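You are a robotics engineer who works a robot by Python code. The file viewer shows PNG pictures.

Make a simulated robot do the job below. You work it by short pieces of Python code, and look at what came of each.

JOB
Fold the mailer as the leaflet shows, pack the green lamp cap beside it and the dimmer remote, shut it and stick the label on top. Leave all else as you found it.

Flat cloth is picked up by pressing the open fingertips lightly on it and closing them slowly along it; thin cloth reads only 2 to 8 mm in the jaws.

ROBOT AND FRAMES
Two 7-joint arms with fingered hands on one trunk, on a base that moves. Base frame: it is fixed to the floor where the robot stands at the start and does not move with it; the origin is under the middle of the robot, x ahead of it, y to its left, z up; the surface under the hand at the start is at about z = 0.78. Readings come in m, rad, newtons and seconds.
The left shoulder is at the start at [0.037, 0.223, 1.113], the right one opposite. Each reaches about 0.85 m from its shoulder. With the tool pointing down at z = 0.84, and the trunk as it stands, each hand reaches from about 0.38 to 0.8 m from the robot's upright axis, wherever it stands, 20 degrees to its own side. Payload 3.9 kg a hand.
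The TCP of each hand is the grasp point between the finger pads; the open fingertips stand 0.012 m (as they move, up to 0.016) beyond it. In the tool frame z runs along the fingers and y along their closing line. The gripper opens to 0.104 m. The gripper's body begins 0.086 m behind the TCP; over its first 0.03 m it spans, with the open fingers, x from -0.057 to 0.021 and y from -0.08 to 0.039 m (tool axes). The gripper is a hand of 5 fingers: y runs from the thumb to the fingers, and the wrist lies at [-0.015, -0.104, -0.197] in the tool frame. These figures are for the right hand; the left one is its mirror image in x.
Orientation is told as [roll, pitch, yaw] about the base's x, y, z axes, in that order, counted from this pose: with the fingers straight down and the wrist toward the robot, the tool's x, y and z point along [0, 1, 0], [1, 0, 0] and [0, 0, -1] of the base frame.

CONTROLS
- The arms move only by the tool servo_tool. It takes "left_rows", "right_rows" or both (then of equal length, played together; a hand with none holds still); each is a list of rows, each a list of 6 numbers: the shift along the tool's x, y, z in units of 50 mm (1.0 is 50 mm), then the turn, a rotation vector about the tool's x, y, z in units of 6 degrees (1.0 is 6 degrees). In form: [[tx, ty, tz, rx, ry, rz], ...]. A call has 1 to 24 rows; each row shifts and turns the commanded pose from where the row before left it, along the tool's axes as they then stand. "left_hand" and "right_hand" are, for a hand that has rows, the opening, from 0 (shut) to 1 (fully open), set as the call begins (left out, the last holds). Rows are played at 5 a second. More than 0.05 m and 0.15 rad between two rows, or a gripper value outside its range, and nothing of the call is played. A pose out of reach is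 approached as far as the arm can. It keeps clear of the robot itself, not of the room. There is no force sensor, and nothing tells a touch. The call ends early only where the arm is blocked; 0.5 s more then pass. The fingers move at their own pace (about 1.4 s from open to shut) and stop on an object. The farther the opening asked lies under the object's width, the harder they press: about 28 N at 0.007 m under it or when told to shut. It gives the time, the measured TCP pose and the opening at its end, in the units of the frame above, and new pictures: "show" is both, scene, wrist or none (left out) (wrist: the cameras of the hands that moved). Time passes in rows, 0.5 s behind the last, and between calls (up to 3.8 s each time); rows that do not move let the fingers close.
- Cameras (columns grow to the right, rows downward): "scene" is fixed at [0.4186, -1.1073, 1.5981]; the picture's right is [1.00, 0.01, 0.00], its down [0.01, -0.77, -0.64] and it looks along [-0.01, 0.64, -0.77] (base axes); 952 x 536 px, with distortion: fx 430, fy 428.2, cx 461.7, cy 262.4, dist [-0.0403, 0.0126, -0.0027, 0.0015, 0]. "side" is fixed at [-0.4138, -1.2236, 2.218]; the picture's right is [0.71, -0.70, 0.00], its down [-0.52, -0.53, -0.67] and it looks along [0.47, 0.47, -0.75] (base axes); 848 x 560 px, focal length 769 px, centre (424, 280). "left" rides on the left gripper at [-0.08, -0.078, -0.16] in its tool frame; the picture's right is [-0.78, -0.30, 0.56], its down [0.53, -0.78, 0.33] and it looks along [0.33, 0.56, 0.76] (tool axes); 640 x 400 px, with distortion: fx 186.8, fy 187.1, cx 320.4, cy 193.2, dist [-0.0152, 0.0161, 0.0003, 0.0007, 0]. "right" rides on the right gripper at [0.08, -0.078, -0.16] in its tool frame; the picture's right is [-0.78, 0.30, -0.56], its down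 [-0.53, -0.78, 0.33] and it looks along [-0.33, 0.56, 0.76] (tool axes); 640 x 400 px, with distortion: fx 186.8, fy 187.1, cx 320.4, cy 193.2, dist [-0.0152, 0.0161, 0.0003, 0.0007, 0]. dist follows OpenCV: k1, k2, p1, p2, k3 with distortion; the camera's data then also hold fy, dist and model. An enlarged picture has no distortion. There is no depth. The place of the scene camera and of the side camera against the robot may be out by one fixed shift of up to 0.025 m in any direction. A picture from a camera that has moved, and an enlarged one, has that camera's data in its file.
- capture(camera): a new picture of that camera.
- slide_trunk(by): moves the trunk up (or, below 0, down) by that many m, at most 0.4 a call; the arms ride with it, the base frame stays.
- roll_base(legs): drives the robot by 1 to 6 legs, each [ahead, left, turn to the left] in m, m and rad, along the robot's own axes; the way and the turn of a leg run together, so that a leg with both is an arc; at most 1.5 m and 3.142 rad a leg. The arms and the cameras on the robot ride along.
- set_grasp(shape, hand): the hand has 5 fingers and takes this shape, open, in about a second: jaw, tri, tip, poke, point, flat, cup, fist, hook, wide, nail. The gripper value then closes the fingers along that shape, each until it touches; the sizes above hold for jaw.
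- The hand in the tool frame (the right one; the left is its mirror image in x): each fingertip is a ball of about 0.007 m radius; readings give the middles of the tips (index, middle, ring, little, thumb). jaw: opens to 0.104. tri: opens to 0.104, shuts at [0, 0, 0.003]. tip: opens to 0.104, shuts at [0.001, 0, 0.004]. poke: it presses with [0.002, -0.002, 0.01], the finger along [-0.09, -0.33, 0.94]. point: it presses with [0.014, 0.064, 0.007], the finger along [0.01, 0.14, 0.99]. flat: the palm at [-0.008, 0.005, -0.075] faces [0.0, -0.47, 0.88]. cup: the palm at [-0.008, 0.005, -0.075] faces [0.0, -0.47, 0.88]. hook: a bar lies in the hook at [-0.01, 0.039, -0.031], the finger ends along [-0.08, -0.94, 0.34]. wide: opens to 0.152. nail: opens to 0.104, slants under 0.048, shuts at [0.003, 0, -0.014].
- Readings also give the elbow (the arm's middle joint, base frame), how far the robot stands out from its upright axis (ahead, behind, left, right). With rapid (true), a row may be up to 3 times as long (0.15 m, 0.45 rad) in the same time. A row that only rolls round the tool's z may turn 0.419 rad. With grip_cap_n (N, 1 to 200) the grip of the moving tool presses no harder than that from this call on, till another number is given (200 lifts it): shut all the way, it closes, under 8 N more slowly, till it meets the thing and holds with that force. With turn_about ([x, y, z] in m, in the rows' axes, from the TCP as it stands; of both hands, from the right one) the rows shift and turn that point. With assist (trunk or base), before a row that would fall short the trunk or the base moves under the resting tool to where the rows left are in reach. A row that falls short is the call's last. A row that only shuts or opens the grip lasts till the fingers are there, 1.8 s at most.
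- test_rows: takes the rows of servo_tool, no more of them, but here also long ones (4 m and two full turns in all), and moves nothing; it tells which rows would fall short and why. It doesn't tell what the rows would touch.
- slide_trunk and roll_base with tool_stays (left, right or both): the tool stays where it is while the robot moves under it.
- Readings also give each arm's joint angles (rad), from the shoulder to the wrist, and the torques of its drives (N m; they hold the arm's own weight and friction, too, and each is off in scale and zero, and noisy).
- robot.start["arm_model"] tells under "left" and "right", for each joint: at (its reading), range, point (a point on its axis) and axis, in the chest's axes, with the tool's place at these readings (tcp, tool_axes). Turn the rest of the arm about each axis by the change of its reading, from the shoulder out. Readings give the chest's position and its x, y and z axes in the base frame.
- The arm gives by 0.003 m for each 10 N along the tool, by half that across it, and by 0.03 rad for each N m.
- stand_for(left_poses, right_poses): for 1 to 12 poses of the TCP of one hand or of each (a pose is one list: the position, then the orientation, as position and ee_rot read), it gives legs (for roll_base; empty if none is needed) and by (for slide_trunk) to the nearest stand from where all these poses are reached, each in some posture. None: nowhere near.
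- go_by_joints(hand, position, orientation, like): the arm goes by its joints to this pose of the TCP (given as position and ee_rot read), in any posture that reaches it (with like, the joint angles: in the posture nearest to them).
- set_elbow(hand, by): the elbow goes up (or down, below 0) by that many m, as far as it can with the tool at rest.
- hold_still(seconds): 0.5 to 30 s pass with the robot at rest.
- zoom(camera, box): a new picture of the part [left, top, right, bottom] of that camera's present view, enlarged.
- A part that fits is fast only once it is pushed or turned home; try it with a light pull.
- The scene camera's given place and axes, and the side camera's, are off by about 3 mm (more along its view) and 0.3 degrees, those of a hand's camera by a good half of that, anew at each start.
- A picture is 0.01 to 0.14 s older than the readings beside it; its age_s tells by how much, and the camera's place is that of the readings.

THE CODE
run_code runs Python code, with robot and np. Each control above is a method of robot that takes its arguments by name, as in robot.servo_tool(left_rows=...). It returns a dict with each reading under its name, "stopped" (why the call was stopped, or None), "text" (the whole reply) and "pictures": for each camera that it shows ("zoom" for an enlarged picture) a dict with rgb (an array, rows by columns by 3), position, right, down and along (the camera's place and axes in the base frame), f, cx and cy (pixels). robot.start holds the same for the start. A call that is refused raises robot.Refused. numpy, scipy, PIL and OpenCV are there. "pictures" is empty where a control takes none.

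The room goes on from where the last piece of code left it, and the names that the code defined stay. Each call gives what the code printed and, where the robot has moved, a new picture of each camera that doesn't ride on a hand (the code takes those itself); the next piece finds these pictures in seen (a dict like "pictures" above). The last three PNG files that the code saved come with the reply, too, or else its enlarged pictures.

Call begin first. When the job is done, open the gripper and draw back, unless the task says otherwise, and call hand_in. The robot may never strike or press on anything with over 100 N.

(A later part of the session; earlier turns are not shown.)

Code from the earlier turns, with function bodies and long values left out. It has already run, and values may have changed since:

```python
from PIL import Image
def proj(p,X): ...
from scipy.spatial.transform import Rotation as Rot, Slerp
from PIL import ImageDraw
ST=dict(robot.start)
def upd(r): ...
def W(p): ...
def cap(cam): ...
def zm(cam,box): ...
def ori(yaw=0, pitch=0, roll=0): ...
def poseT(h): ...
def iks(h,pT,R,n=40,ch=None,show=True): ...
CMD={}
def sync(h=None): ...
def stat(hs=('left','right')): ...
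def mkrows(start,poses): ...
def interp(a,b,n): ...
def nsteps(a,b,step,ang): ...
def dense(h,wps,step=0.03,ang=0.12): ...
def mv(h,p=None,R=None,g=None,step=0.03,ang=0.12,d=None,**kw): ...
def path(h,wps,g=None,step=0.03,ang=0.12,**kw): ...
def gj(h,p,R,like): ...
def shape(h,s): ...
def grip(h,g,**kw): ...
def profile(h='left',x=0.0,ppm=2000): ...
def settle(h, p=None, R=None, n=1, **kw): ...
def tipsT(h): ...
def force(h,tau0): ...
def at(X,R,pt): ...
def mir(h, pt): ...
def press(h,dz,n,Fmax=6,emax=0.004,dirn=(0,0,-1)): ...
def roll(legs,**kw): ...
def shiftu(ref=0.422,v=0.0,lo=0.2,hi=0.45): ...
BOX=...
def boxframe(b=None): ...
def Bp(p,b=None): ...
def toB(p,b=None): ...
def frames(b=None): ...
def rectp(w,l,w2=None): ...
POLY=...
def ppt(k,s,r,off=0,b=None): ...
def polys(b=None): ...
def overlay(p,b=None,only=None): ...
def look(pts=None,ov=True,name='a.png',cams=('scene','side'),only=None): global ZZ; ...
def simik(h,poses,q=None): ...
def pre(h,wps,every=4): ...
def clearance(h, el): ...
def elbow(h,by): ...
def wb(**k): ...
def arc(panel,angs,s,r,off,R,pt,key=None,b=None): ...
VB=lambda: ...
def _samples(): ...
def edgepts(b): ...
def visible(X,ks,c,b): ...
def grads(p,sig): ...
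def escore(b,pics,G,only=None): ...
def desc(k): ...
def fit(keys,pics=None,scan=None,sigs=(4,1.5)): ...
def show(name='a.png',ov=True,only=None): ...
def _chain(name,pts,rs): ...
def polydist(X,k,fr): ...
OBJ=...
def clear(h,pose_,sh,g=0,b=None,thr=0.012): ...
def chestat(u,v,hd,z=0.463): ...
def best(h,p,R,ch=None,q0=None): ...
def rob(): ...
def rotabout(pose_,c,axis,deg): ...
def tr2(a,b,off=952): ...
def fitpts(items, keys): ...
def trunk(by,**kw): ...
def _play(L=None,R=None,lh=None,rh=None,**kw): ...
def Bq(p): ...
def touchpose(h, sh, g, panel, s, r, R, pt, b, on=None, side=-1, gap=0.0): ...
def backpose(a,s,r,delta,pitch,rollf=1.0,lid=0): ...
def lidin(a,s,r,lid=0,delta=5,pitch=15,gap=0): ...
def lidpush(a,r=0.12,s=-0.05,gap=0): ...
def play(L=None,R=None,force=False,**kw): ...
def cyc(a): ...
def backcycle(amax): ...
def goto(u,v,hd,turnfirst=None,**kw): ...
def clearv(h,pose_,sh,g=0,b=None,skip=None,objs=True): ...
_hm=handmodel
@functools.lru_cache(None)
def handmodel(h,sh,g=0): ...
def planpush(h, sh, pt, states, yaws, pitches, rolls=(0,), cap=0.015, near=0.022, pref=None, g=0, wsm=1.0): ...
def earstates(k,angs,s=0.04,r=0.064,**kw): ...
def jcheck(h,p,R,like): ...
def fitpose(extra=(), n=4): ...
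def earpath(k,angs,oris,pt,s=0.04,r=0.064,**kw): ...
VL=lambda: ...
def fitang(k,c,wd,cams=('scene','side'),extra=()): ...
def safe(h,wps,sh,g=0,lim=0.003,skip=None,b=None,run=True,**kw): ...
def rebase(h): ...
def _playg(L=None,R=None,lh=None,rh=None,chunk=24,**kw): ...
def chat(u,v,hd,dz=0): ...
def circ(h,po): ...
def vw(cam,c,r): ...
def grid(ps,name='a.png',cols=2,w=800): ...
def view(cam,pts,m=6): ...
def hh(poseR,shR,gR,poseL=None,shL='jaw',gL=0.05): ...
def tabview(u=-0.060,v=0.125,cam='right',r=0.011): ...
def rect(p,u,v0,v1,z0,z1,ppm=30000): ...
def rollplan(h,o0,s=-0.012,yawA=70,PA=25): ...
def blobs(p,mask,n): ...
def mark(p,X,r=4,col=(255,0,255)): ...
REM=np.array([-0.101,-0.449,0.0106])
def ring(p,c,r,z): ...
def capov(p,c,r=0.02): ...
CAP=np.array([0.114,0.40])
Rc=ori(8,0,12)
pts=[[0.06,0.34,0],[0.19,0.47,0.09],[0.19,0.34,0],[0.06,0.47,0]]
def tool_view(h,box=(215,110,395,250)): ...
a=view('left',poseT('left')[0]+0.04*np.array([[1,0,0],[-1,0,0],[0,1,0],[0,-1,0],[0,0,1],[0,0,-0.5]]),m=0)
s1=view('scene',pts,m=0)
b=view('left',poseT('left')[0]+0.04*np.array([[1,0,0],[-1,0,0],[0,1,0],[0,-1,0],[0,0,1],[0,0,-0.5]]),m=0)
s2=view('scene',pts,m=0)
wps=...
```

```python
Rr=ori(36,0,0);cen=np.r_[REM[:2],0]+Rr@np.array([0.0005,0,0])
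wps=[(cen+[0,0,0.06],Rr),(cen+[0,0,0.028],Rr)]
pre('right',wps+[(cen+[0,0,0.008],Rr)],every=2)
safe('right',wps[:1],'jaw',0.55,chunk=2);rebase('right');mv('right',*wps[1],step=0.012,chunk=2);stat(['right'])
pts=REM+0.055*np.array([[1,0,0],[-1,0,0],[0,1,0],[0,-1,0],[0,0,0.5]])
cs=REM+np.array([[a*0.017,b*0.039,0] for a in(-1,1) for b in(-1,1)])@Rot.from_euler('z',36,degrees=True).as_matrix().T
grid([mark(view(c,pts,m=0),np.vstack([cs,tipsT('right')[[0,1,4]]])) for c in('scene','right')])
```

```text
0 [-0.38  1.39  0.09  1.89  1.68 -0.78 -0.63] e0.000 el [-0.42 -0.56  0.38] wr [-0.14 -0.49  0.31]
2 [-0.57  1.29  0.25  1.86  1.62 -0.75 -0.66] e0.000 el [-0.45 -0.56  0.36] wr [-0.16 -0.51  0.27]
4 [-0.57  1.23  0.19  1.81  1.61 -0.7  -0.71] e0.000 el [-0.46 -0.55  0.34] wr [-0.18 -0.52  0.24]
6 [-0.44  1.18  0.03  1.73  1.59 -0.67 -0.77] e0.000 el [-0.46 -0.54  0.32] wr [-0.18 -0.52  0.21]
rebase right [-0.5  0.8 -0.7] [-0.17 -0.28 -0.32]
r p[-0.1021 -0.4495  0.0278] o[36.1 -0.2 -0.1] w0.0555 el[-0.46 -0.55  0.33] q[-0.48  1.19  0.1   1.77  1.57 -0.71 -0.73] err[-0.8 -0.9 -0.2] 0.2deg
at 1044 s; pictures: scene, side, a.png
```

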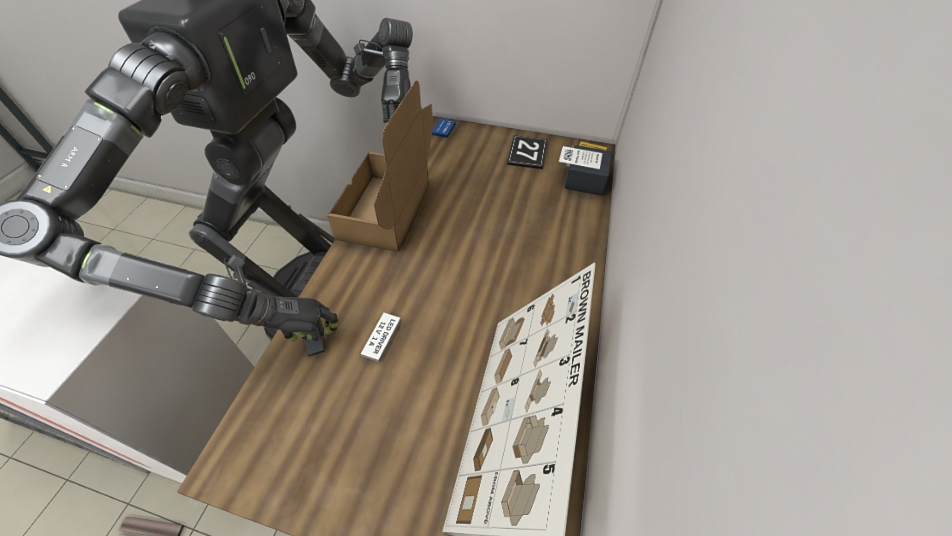

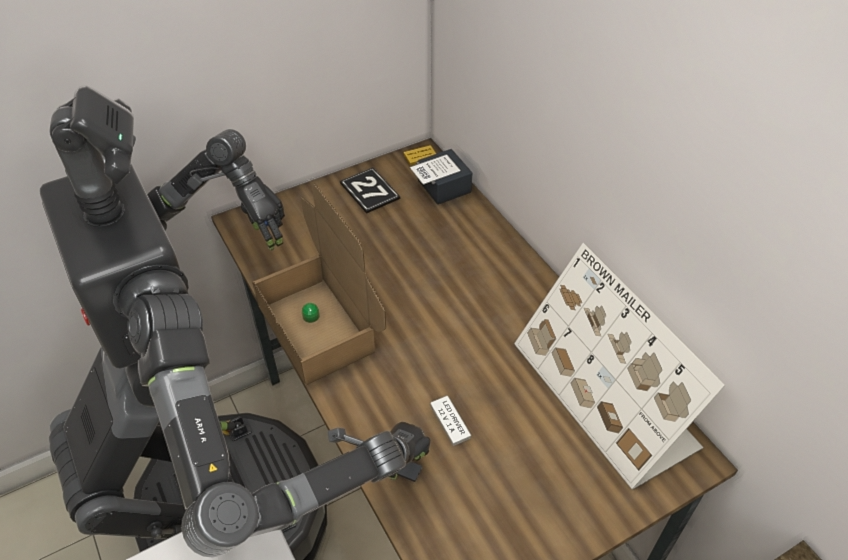

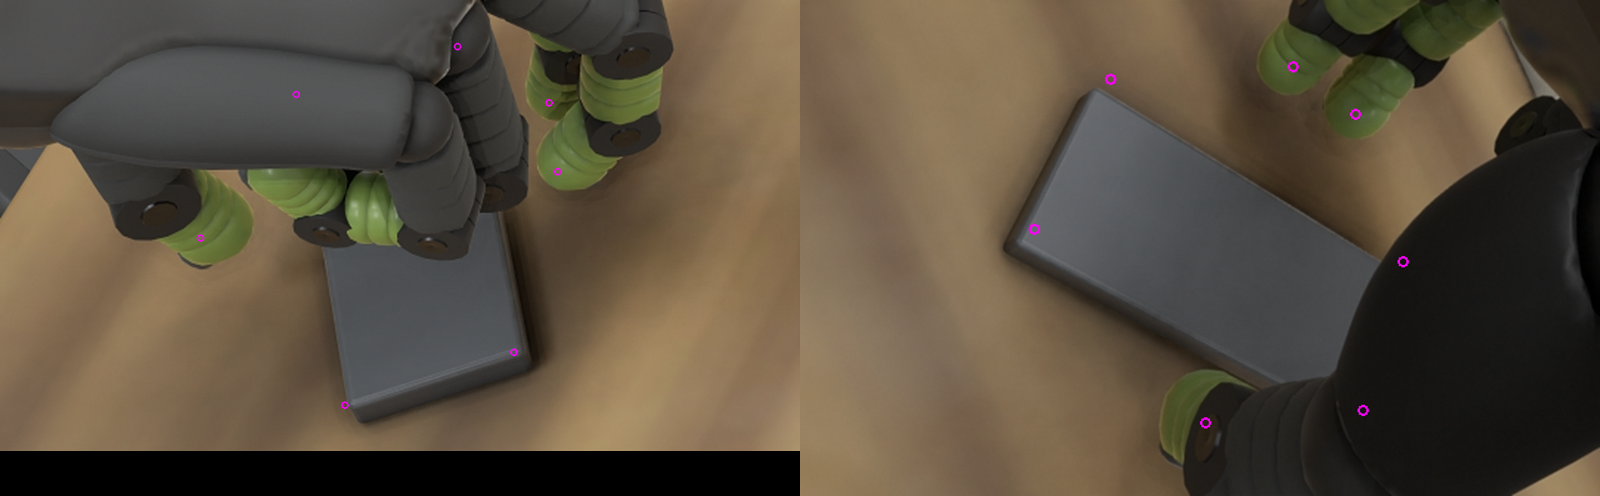

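```python
mv('right',cen+[0,0,0.0135],Rr,step=0.007,g=0.45)
press('right',0.0015,5,Fmax=9,emax=0.0018)
print(poseT('right')[0])
mv('right',cen+[0,0,0.0078],Rr)
mv('right',g=0,grip_cap_n=7);mv('right');mv('right');print(ST['right_width'],tipsT('right')[[0,1,4]].round(4))
mv('right',d=[0,0,0.009],step=0.004);print(ST['right_width'],np.array(ST['right_fingertips'])[[0,1,4]].round(4))
BX=[195,95,355,195]
a=zm('right',BX);s1=view('scene',pts,m=0)
upd(robot.hold_still(seconds=12));print(ST['right_width'],np.array(ST['right_fingertips'])[[0,1,4]].round(4))
grid([a,zm('right',BX),s1,view('scene',pts,m=0)])
```

```text
[-101.3 -448.6   12. ] [ 0.2 -0.4  0.8] [ 2.5  0.4 -2. ] [ 8.4  8.4 67.8 74.6  9.5] [0. 0. 0. 0. 0.]
[-101.3 -448.6   10.5] [ 0.6 -1.7 -0.9] [ 2.   0.3 -1.7] [ 5.2  5.2 64.6 71.4  6.3] [0. 0. 0. 0. 0.]
[-101.3 -448.6    9. ] [ 1.  -1.   2.1] [ 2.   1.  -2.1] [ 6.7  6.7 66.2 73.   7.8] [0. 0. 0. 0. 0.]
[-0.1006 -0.4489  0.0107]
0.0321 [[-0.0886 -0.4304  0.0056]
 [-0.0776 -0.4433  0.0056]
 [-0.1205 -0.4646  0.0066]]
0.0322 [[ 0.0087  0.0211  0.0037]
 [-0.0083  0.0224  0.0037]
 [ 0.0008 -0.025   0.003 ]]
0.0321 [[ 0.0087  0.0211  0.0037]
 [-0.0085  0.0219  0.0035]
 [ 0.0008 -0.025   0.003 ]]
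at 1063 s; pictures: scene, side, a.png
```

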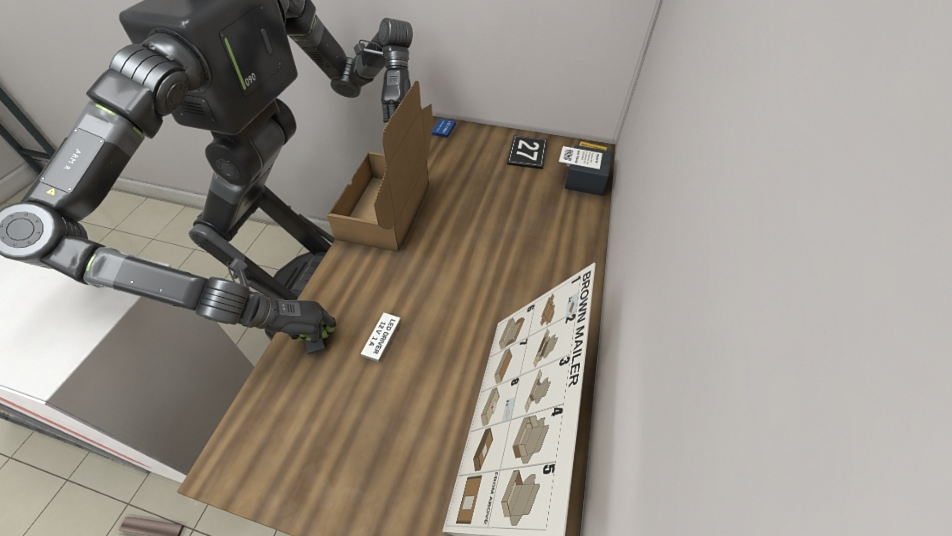

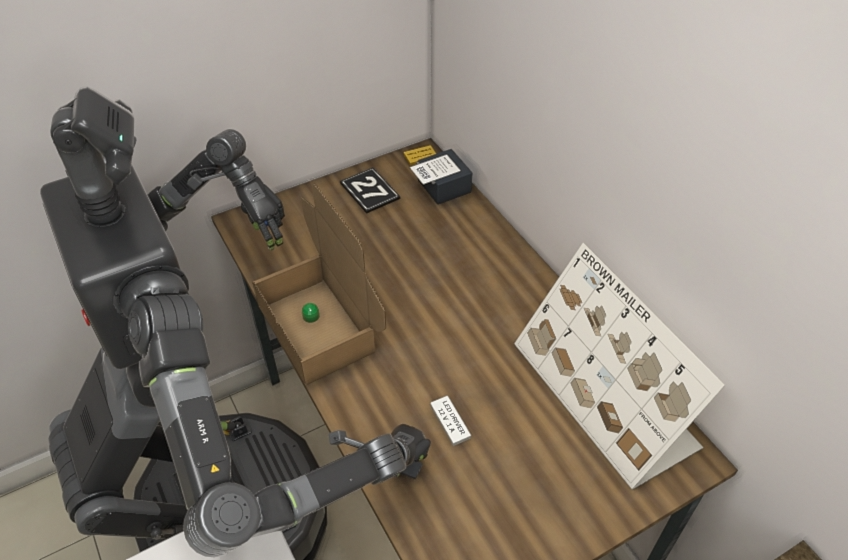

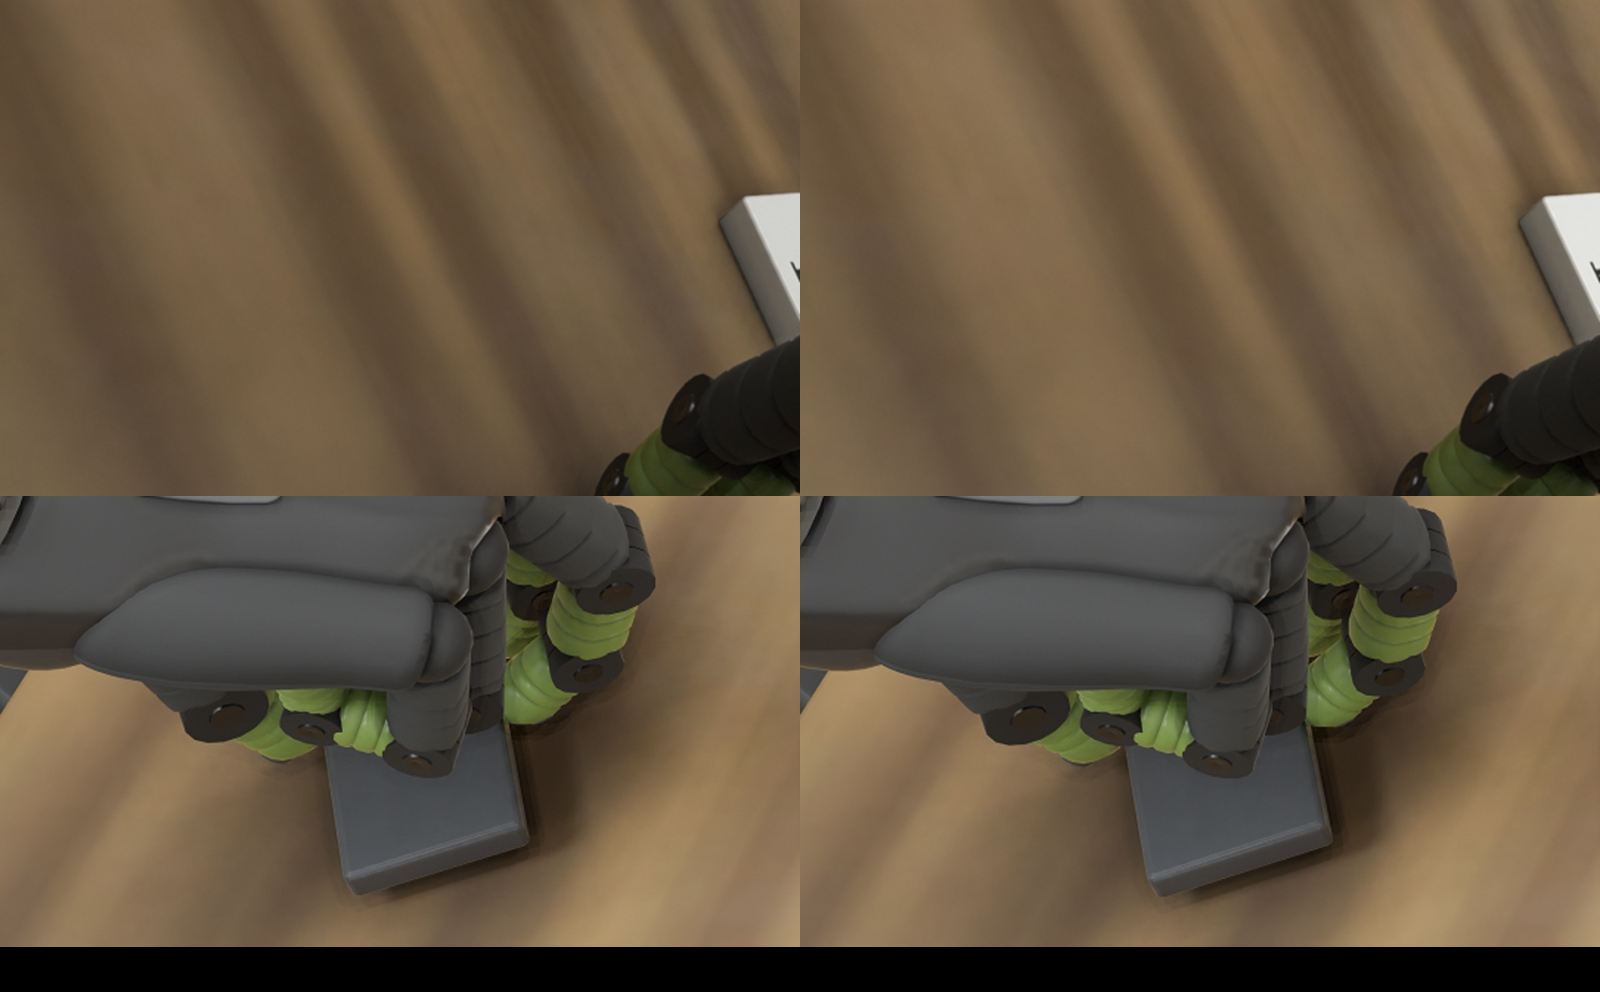

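```python
OBJ.pop('remote',None)
BX=[250,180,410,290];z0=zm('right',BX)
wps=[(np.array([-0.1,-0.40,0.026]),ori(50,0,0)),(np.array([-0.105,-0.27,0.026]),ori(82,0,0))]
safe('right',wps,'jaw',0.32,chunk=6,step=0.025,lim=0.004);print(ST['right_width']);assert ST['right_width']>0.029
z1=zm('right',BX)
wps=[(np.array([-0.107,-0.255,0.118]),ori(88,0,0)),(Bq([-0.003,-0.045,0.118]),ori(90,0,0)),(Bq([-0.003,-0.045,0.022]),ori(90,0,0))]
safe('right',wps,'jaw',0.32,chunk=8,step=0.028,lim=0.004);print(ST['right_width'])
z2=zm('right',BX)
mv('right',Bq([-0.003,-0.045,0.0145]),step=0.004);press('right',0.0015,4,Fmax=2.5,emax=0.002)
grid([z0,z1,z2,vw('right',[0,-0.02,0.01],0.08)]);stat(['right'])
```

```text
0.0321
0.0321
[-106.6  -75.1   13. ] [-0.2  0.5  0.1] [ 0.6  1.4 -2. ] [12.3 12.2 81.  86.8 12.5] [0.6 0.  0.  0.  0.6]
[-106.6  -75.1   11.5] [-0.2  0.1  0.2] [-0.1  1.  -1.5] [10.9 10.8 79.6 85.4 11.1] [0.6 0.  0.  0.  0.6]
[-106.6  -75.1   10. ] [-1.   0.6  0.2] [-0.2  0.7 -2.3] [ 9.4  9.3 78.1 83.9  9.6] [0.6 0.  0.  0.  0.6]
[-106.6  -75.1    8.5] [-1.   0.5  1.6] [-0.3 -1.6 -3.5] [ 8.3  9.2 78.  83.8  9.5] [1.6 0.  0.  0.  0.6]
r p[-0.1055 -0.0749  0.0127] o[89.8  0.2  0.2] w0.0289 el[-0.28 -0.41  0.2 ] q[ 0.47  0.59 -0.91  1.87  1.13 -1.16 -0.72] err[1.  0.2 4.2] 0.3deg
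at 1076 s; pictures: scene, side, a.png
```

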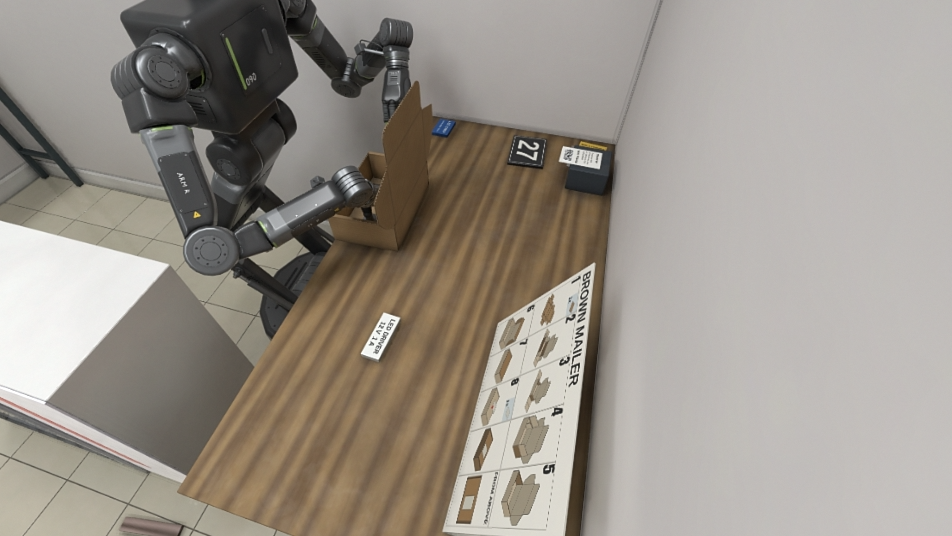

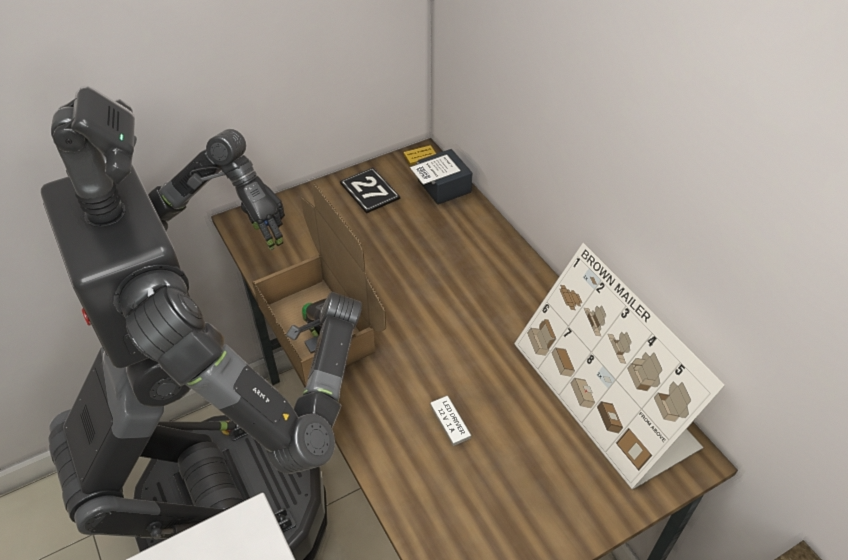

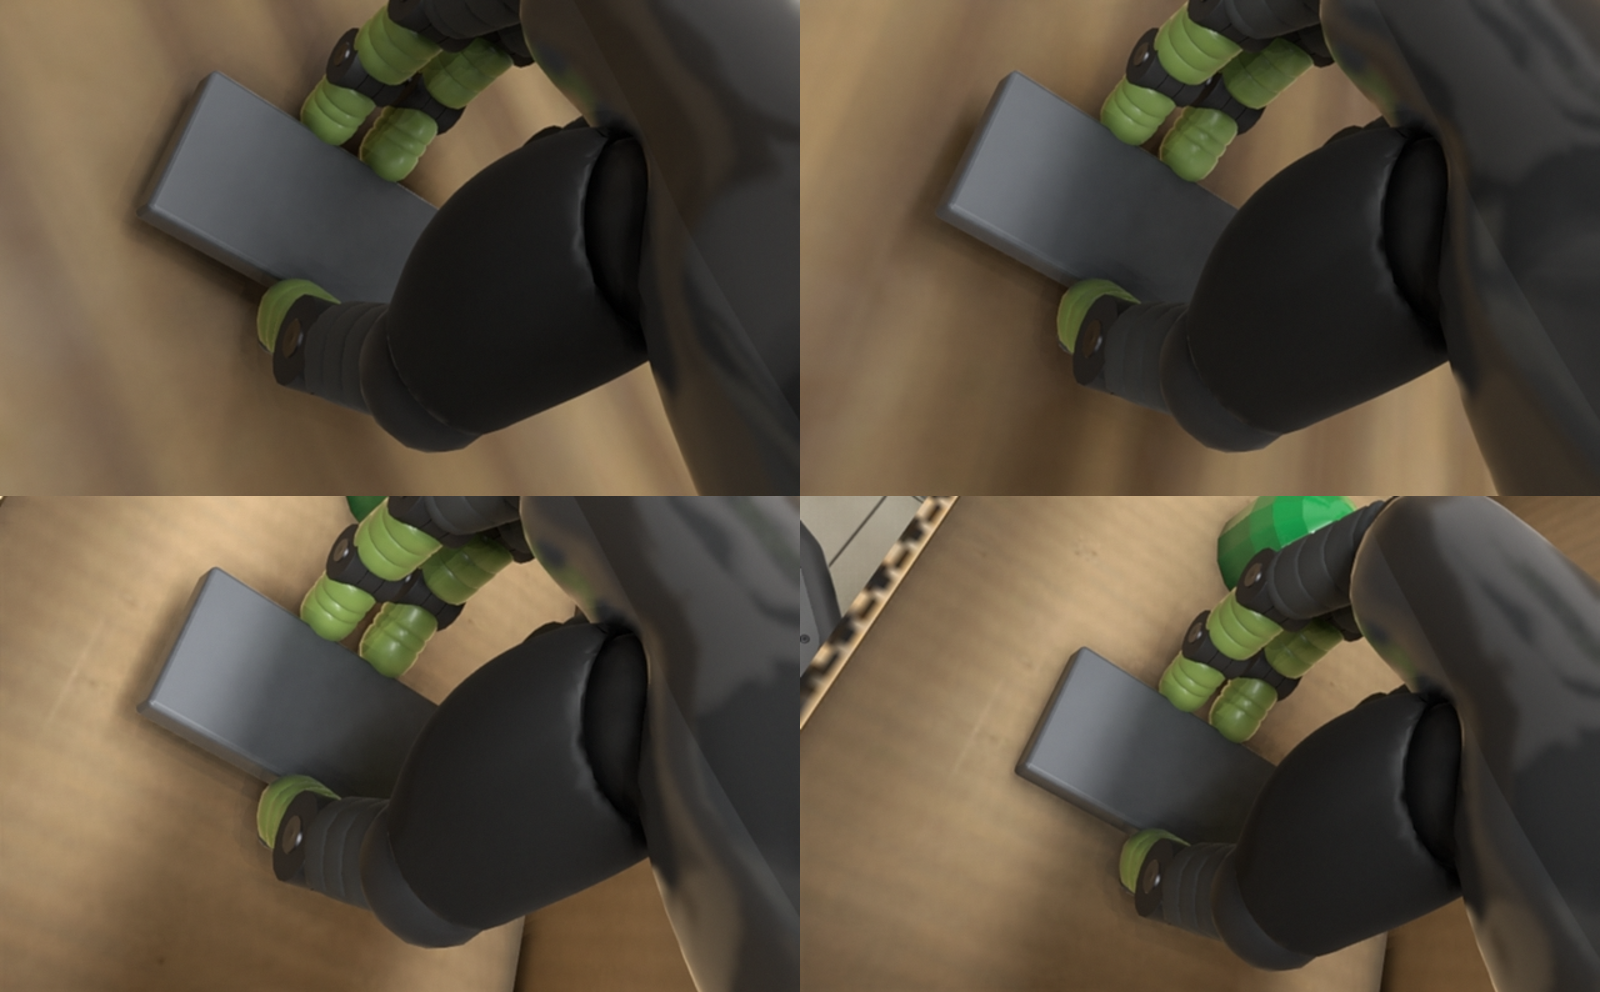

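```python
import inspect
stat()
print(BOX)
print(CMD)
```

```text
l p[-0.1256  0.1694  0.1501] o[-80.5   0.1   5. ] w0.0629 el[-0.36  0.36  0.16] q[ 0.13  0.49  0.    2.3   1.18 -1.81 -0.76] err[-0.6 -0.6  0.1] 0.5deg
r p[-0.1055 -0.0749  0.0127] o[89.8  0.2  0.2] w0.0289 el[-0.28 -0.41  0.2 ] q[ 0.47  0.59 -0.91  1.87  1.13 -1.16 -0.72] err[1.  0.2 4.2] 0.3deg
{'u': -0.10460420250588155, 'v': -0.03004967289485017, 'yaw': 1.3405377543177555, 'z': 0.0016, 'F': 90.42439809019332, 'B': 89.88388765105465, 'lid': 0, 'tuck': 0, 'dL': 0, 'dR': 1.3438192284535886, 'eFL': 90, 'eFR': 90, 'eBL': 90, 'eBR': 90, 'oL': 90, 'oR': 90, 'sL': 92, 'sR': 95, 'iL': 88, 'iR': 85, 'tilt': 0, 'roll': 0}
{'left': (array([-0.125,  0.17 ,  0.15 ]), array([[ 0.9811,  0.1736,  0.0858],
       [ 0.173 , -0.9848,  0.0151],
       [ 0.0872,  0.    , -0.9962]])), 'right': (array([-0.1066, -0.0751,  0.0085]), array([[-1.,  0.,  0.],
       [ 0.,  1.,  0.],
       [ 0.,  0., -1.]]))}
at 1076 s; pictures: none, as the robot has not moved
```

```python
mv('right',d=(0,0,0.0035))
grip('right',0.45)
stat(('right',))
p=cap('right'); grid([p],'a.png',1,900)
```

```text
r p[-0.1048 -0.0739  0.0135] o[89.8  0.2  0.2] w0.0471 el[-0.28 -0.41  0.2 ] q[ 0.47  0.59 -0.91  1.87  1.13 -1.16 -0.71] err[1.8 1.2 1.5] 0.3deg
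at 1078 s; pictures: scene, side, a.png
```

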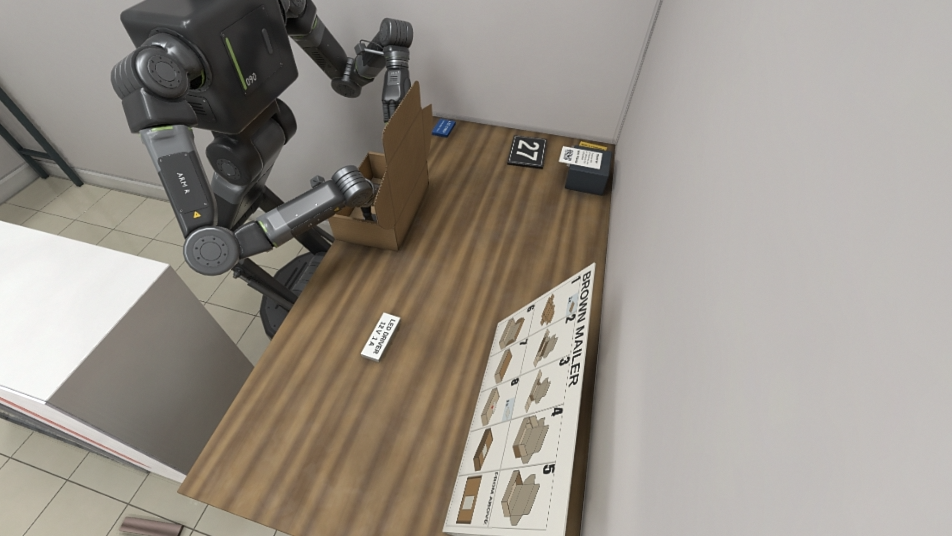

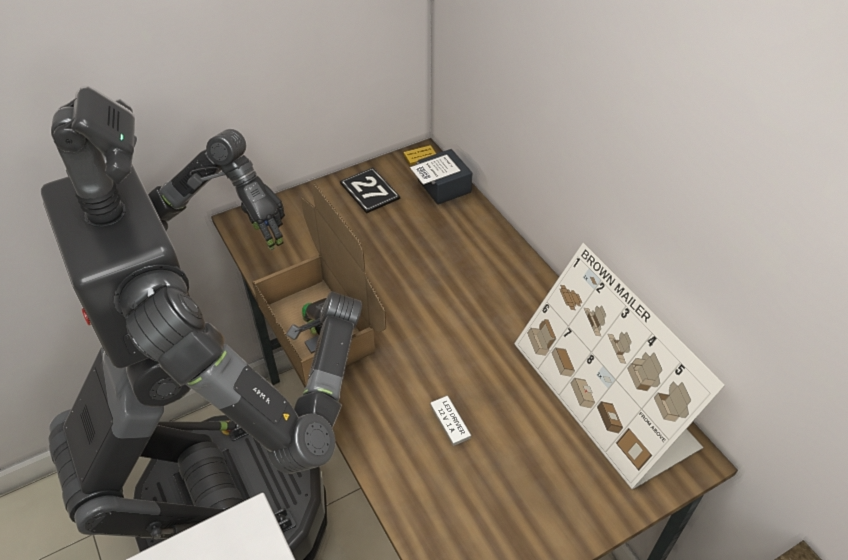

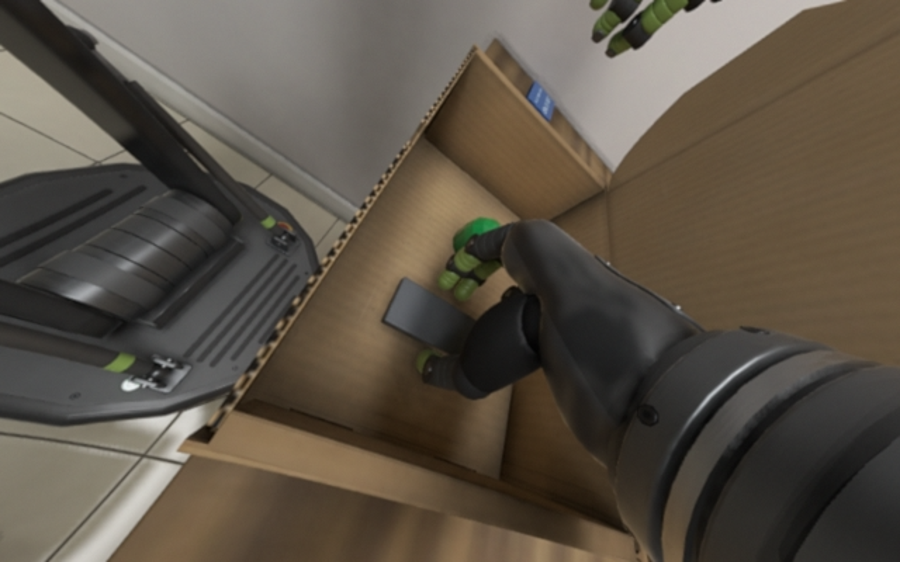

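```python
mv('right',d=(0,0,0.03),step=0.01,grip_cap_n=200)
mv('right',d=(0,0,0.10),step=0.025)
stat(('right',))
p=cap('right'); 
grid([p,vw('side',(0,0,0.05),0.17)],'a.png',2,800)
```

```text
r p[-0.105  -0.0753  0.1424] o[89.8  0.2  0.2] w0.0474 el[-0.24 -0.42  0.23] q[ 0.66  0.62 -0.82  2.1   1.27 -1.4  -0.46] err[ 1.5 -0.2  0.4] 0.3deg
at 1081 s; pictures: scene, side, a.png
```

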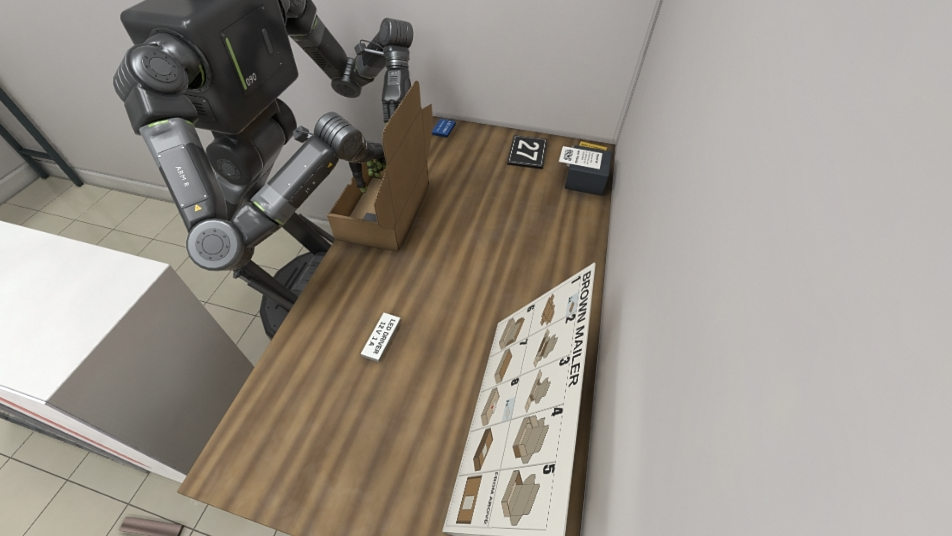

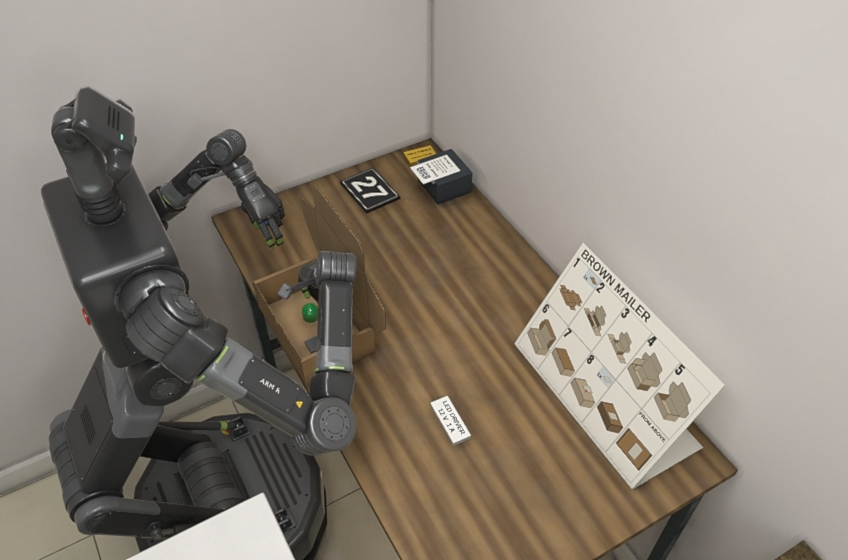

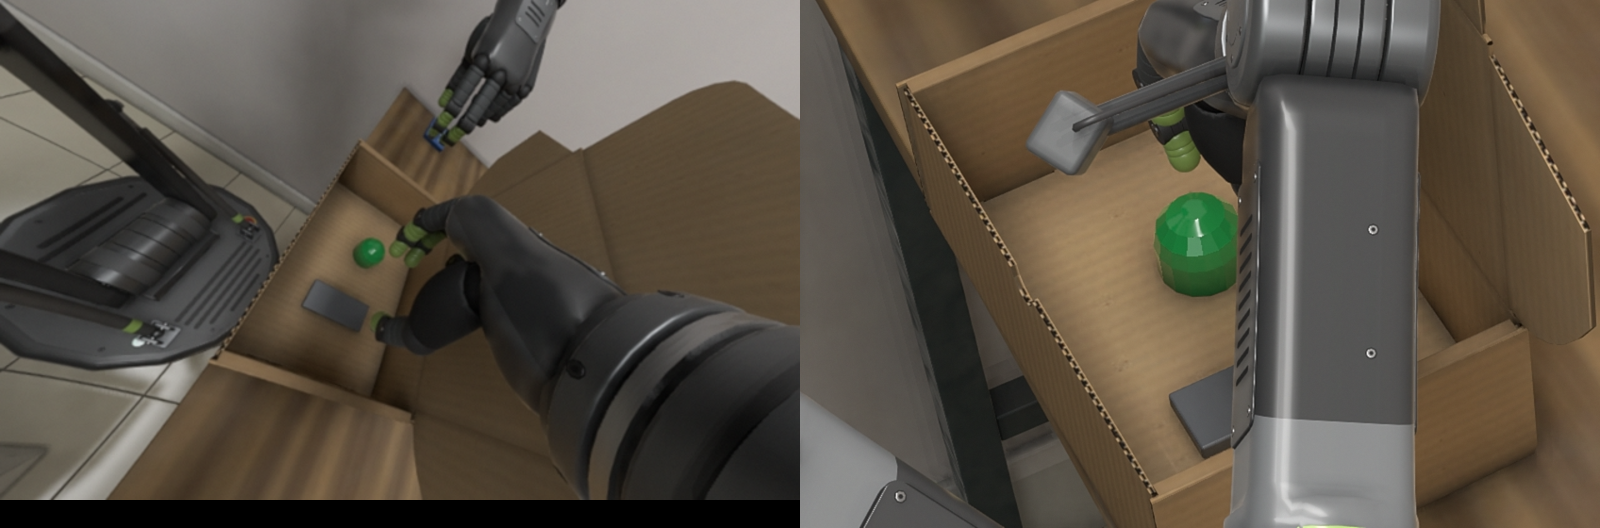

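```python
p=zm('side',[510,235,730,495]); grid([p],'a.png',1,1200)
```

```text
at 1081 s; pictures: a.png
```

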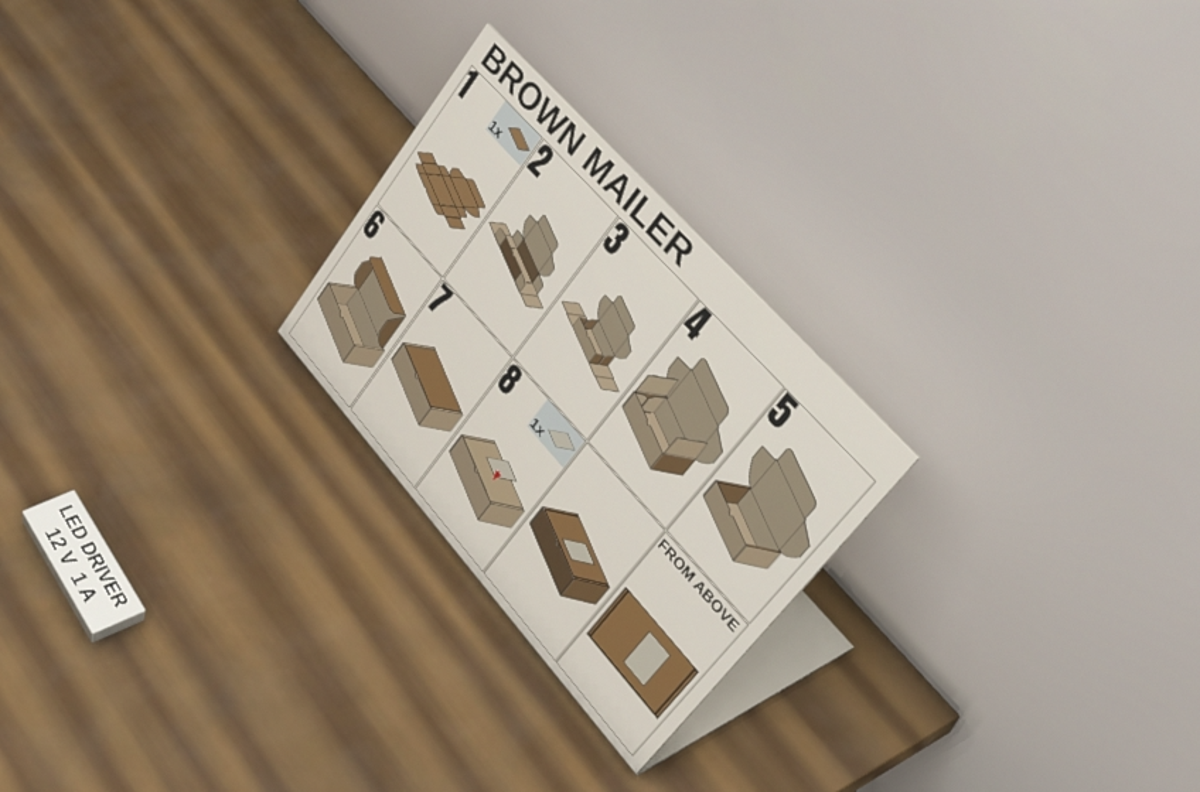

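```python
print(POLY['d'],POLY['tuck'],POLY['lid'],POLY['F']);print(OBJ)
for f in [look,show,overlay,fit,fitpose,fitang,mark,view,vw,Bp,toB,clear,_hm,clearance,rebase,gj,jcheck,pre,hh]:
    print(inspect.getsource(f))
pr=cap('right')
look()
```

```text
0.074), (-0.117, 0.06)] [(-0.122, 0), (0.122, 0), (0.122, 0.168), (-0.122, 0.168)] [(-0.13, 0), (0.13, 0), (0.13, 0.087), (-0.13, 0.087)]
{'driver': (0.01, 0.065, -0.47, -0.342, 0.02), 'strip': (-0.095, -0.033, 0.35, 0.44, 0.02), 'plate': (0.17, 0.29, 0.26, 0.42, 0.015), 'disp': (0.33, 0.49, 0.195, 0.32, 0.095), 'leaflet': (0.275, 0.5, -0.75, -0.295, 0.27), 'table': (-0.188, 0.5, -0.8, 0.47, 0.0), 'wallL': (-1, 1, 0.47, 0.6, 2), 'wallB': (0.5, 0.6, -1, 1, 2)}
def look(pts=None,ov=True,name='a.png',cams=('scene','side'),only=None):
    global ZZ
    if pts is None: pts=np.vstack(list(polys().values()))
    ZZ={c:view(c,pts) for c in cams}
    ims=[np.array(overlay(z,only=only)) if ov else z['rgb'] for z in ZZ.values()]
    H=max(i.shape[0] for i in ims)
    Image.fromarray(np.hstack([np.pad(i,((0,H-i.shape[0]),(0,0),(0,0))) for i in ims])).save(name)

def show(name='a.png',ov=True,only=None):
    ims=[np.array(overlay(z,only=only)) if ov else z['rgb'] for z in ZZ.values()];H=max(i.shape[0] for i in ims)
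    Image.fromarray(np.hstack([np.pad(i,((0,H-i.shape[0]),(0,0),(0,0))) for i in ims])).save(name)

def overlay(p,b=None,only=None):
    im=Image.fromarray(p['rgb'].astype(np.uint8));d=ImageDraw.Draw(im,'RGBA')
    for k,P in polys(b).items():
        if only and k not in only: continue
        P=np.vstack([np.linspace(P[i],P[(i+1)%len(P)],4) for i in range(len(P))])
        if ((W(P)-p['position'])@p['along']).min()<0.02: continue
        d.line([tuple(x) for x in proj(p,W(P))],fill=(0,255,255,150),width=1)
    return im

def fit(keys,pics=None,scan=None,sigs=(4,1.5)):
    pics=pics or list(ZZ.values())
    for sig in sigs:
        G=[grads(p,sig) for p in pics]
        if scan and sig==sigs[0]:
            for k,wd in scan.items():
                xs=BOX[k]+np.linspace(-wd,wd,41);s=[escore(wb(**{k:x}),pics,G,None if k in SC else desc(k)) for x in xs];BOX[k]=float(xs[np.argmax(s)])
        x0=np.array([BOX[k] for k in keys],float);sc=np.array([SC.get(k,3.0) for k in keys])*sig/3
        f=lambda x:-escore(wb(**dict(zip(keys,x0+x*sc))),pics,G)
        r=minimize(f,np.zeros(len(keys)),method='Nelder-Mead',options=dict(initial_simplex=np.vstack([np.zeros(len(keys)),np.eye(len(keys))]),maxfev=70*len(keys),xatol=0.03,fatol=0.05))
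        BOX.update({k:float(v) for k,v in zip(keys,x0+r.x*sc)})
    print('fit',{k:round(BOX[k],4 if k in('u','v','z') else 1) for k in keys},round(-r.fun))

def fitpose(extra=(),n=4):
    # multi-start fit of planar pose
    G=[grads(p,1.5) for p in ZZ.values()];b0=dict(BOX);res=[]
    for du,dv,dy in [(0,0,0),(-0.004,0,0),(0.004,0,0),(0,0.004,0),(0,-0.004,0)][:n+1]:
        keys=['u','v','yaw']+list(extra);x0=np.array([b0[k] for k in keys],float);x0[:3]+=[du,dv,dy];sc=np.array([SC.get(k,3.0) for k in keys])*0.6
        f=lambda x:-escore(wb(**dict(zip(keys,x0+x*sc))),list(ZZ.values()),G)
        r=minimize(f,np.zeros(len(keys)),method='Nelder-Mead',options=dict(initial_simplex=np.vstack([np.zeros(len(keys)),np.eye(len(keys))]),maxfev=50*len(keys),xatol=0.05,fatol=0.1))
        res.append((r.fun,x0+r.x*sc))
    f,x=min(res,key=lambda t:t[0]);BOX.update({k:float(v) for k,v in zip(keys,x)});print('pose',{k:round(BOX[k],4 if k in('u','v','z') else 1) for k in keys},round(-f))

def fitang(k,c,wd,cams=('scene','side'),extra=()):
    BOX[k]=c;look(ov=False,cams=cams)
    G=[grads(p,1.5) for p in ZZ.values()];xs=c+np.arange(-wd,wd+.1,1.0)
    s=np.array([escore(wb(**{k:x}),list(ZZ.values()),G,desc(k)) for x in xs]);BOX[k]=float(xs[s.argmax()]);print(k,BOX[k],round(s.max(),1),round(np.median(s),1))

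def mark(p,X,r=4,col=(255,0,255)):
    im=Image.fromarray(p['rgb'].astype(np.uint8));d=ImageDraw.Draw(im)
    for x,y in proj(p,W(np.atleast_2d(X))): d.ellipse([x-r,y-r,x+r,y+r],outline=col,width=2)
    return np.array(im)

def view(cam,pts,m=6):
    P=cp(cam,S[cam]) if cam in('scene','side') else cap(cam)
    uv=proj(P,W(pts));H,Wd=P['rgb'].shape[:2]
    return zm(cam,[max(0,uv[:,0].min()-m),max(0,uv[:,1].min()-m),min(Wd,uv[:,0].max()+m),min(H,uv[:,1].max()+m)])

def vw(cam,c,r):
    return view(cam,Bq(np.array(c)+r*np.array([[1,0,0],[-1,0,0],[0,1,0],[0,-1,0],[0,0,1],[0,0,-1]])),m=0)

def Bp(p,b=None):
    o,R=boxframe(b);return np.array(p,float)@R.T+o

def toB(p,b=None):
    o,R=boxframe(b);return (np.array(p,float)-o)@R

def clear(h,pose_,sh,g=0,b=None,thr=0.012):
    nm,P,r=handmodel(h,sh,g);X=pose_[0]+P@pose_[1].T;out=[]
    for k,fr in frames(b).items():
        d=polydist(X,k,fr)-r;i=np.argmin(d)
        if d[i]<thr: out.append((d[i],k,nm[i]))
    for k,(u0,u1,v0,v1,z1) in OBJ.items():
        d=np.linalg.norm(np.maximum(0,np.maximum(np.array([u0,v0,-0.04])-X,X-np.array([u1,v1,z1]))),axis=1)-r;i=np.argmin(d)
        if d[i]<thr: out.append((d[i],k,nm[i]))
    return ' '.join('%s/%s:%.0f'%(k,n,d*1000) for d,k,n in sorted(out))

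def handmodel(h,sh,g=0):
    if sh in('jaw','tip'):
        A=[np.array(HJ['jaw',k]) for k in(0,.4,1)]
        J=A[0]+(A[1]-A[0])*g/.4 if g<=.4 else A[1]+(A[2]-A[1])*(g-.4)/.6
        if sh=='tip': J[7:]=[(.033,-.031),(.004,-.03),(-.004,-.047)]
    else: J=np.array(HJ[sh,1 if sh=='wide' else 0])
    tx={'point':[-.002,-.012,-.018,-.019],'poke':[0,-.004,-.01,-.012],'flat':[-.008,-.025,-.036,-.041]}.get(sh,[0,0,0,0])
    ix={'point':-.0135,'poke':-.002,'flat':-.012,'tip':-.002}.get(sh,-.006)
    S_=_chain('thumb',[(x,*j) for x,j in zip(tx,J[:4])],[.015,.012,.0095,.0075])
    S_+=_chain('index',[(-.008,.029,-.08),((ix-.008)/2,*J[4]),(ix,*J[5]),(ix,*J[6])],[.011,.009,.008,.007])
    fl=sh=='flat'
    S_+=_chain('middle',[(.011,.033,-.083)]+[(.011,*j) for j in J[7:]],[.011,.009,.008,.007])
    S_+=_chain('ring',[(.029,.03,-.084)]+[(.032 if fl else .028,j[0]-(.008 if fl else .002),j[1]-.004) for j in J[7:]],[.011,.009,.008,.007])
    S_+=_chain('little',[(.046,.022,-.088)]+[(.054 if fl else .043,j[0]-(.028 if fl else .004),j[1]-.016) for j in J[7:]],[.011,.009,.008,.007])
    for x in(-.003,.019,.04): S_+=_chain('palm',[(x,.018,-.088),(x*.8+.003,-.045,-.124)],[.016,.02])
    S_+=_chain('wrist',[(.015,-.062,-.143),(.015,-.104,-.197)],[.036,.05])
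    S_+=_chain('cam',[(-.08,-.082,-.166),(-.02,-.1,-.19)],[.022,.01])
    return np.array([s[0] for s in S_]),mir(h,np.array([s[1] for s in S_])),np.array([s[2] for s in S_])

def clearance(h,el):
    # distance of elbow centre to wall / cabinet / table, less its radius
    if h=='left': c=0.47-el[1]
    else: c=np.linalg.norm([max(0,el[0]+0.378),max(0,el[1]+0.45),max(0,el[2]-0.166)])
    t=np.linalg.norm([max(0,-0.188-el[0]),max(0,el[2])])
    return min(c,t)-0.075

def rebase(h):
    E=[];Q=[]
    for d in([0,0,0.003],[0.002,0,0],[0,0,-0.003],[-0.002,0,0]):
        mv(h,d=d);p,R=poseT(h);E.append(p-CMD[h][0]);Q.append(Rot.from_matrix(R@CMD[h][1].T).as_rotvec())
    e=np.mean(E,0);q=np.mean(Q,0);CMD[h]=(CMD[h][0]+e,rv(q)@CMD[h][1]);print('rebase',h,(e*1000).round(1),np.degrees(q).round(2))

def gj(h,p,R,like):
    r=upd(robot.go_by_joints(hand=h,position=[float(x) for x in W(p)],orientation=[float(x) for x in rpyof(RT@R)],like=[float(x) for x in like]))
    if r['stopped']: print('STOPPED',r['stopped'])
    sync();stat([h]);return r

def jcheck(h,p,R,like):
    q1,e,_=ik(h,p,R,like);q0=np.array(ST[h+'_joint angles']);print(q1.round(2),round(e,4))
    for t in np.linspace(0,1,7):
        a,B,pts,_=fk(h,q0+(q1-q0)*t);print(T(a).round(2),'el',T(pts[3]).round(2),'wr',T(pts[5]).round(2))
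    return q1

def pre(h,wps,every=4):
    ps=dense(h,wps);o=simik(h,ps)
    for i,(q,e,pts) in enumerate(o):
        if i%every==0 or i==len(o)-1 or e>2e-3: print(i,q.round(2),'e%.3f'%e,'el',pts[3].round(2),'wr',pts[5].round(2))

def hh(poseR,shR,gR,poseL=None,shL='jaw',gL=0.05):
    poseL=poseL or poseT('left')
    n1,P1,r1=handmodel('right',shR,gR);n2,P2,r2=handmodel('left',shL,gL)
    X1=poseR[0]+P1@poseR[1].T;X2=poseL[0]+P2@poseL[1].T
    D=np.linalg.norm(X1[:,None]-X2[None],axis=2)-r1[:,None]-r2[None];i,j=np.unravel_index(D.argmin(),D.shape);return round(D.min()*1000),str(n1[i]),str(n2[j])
at 1081 s; pictures: a.png
```

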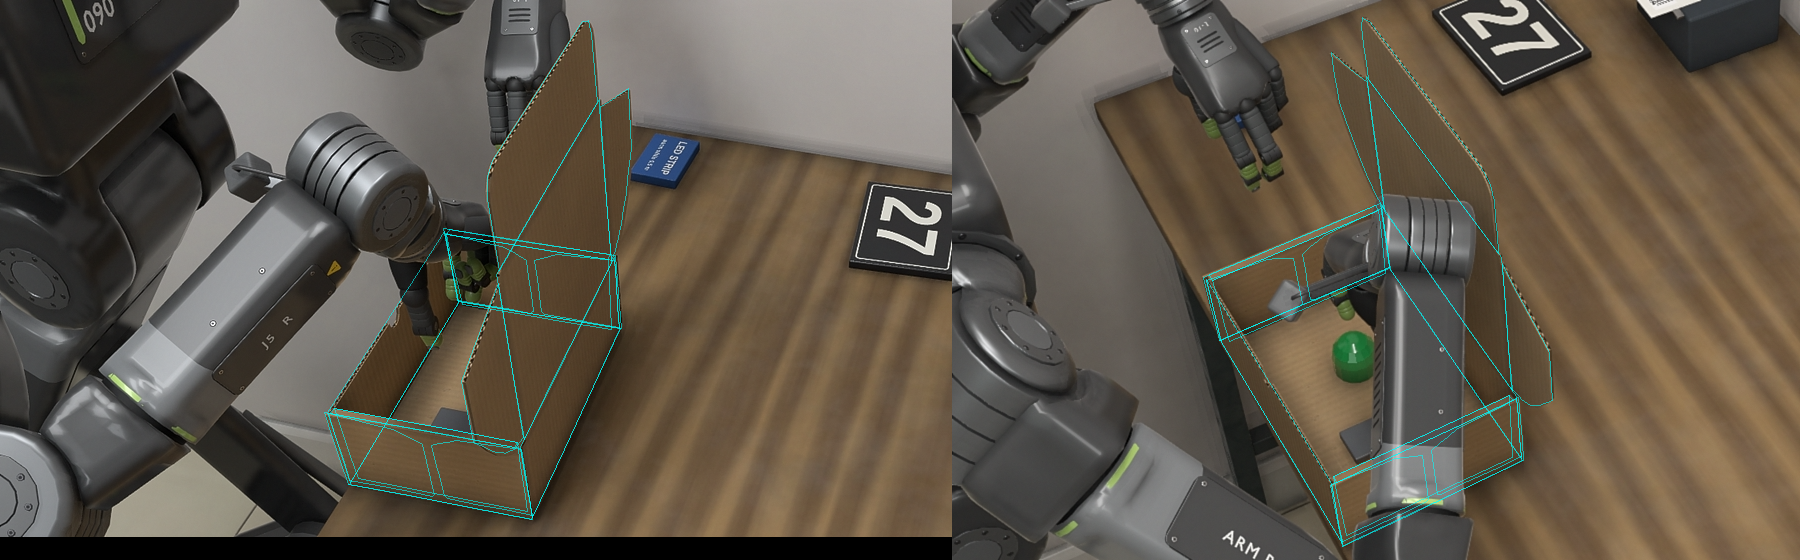

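```python
print(POLY['d']);print(POLY['tuck'])
z=view('right',Bq(np.array([[-.09,-.13,0],[.09,-.13,0],[-.09,.13,0],[.09,.13,0]])))
X=[[u,v,0.002] for u in np.arange(-.08,.081,.02) for v in np.arange(-.12,.121,.02)]
im=Image.fromarray(mark(z,Bq(np.array(X)),r=2));d=ImageDraw.Draw(im)
for u,v in[(0,0),(-.04,-.04),(-.04,.04),(-.08,0)]:
    x,y=proj(z,W(Bp((u,v,0.002))[None]))[0];d.text((x+4,y),'%g,%g'%(u,v),fill=(255,255,0))
im.resize((im.width*2,im.height*2)).save('a.png')
```

```text
[(0.002, 0), (0.007, 0.018), (0.018, 0.035), (0.04, 0.055), (0.073, 0.079), (0.134, 0.079), (0.16, 0)]
[(-0.117, 0), (0.117, 0), (0.117, 0.06), (0.111, 0.074), (0.097, 0.08), (-0.097, 0.08), (-0.111, 0.074), (-0.117, 0.06)]
at 1081 s; pictures: a.png
```

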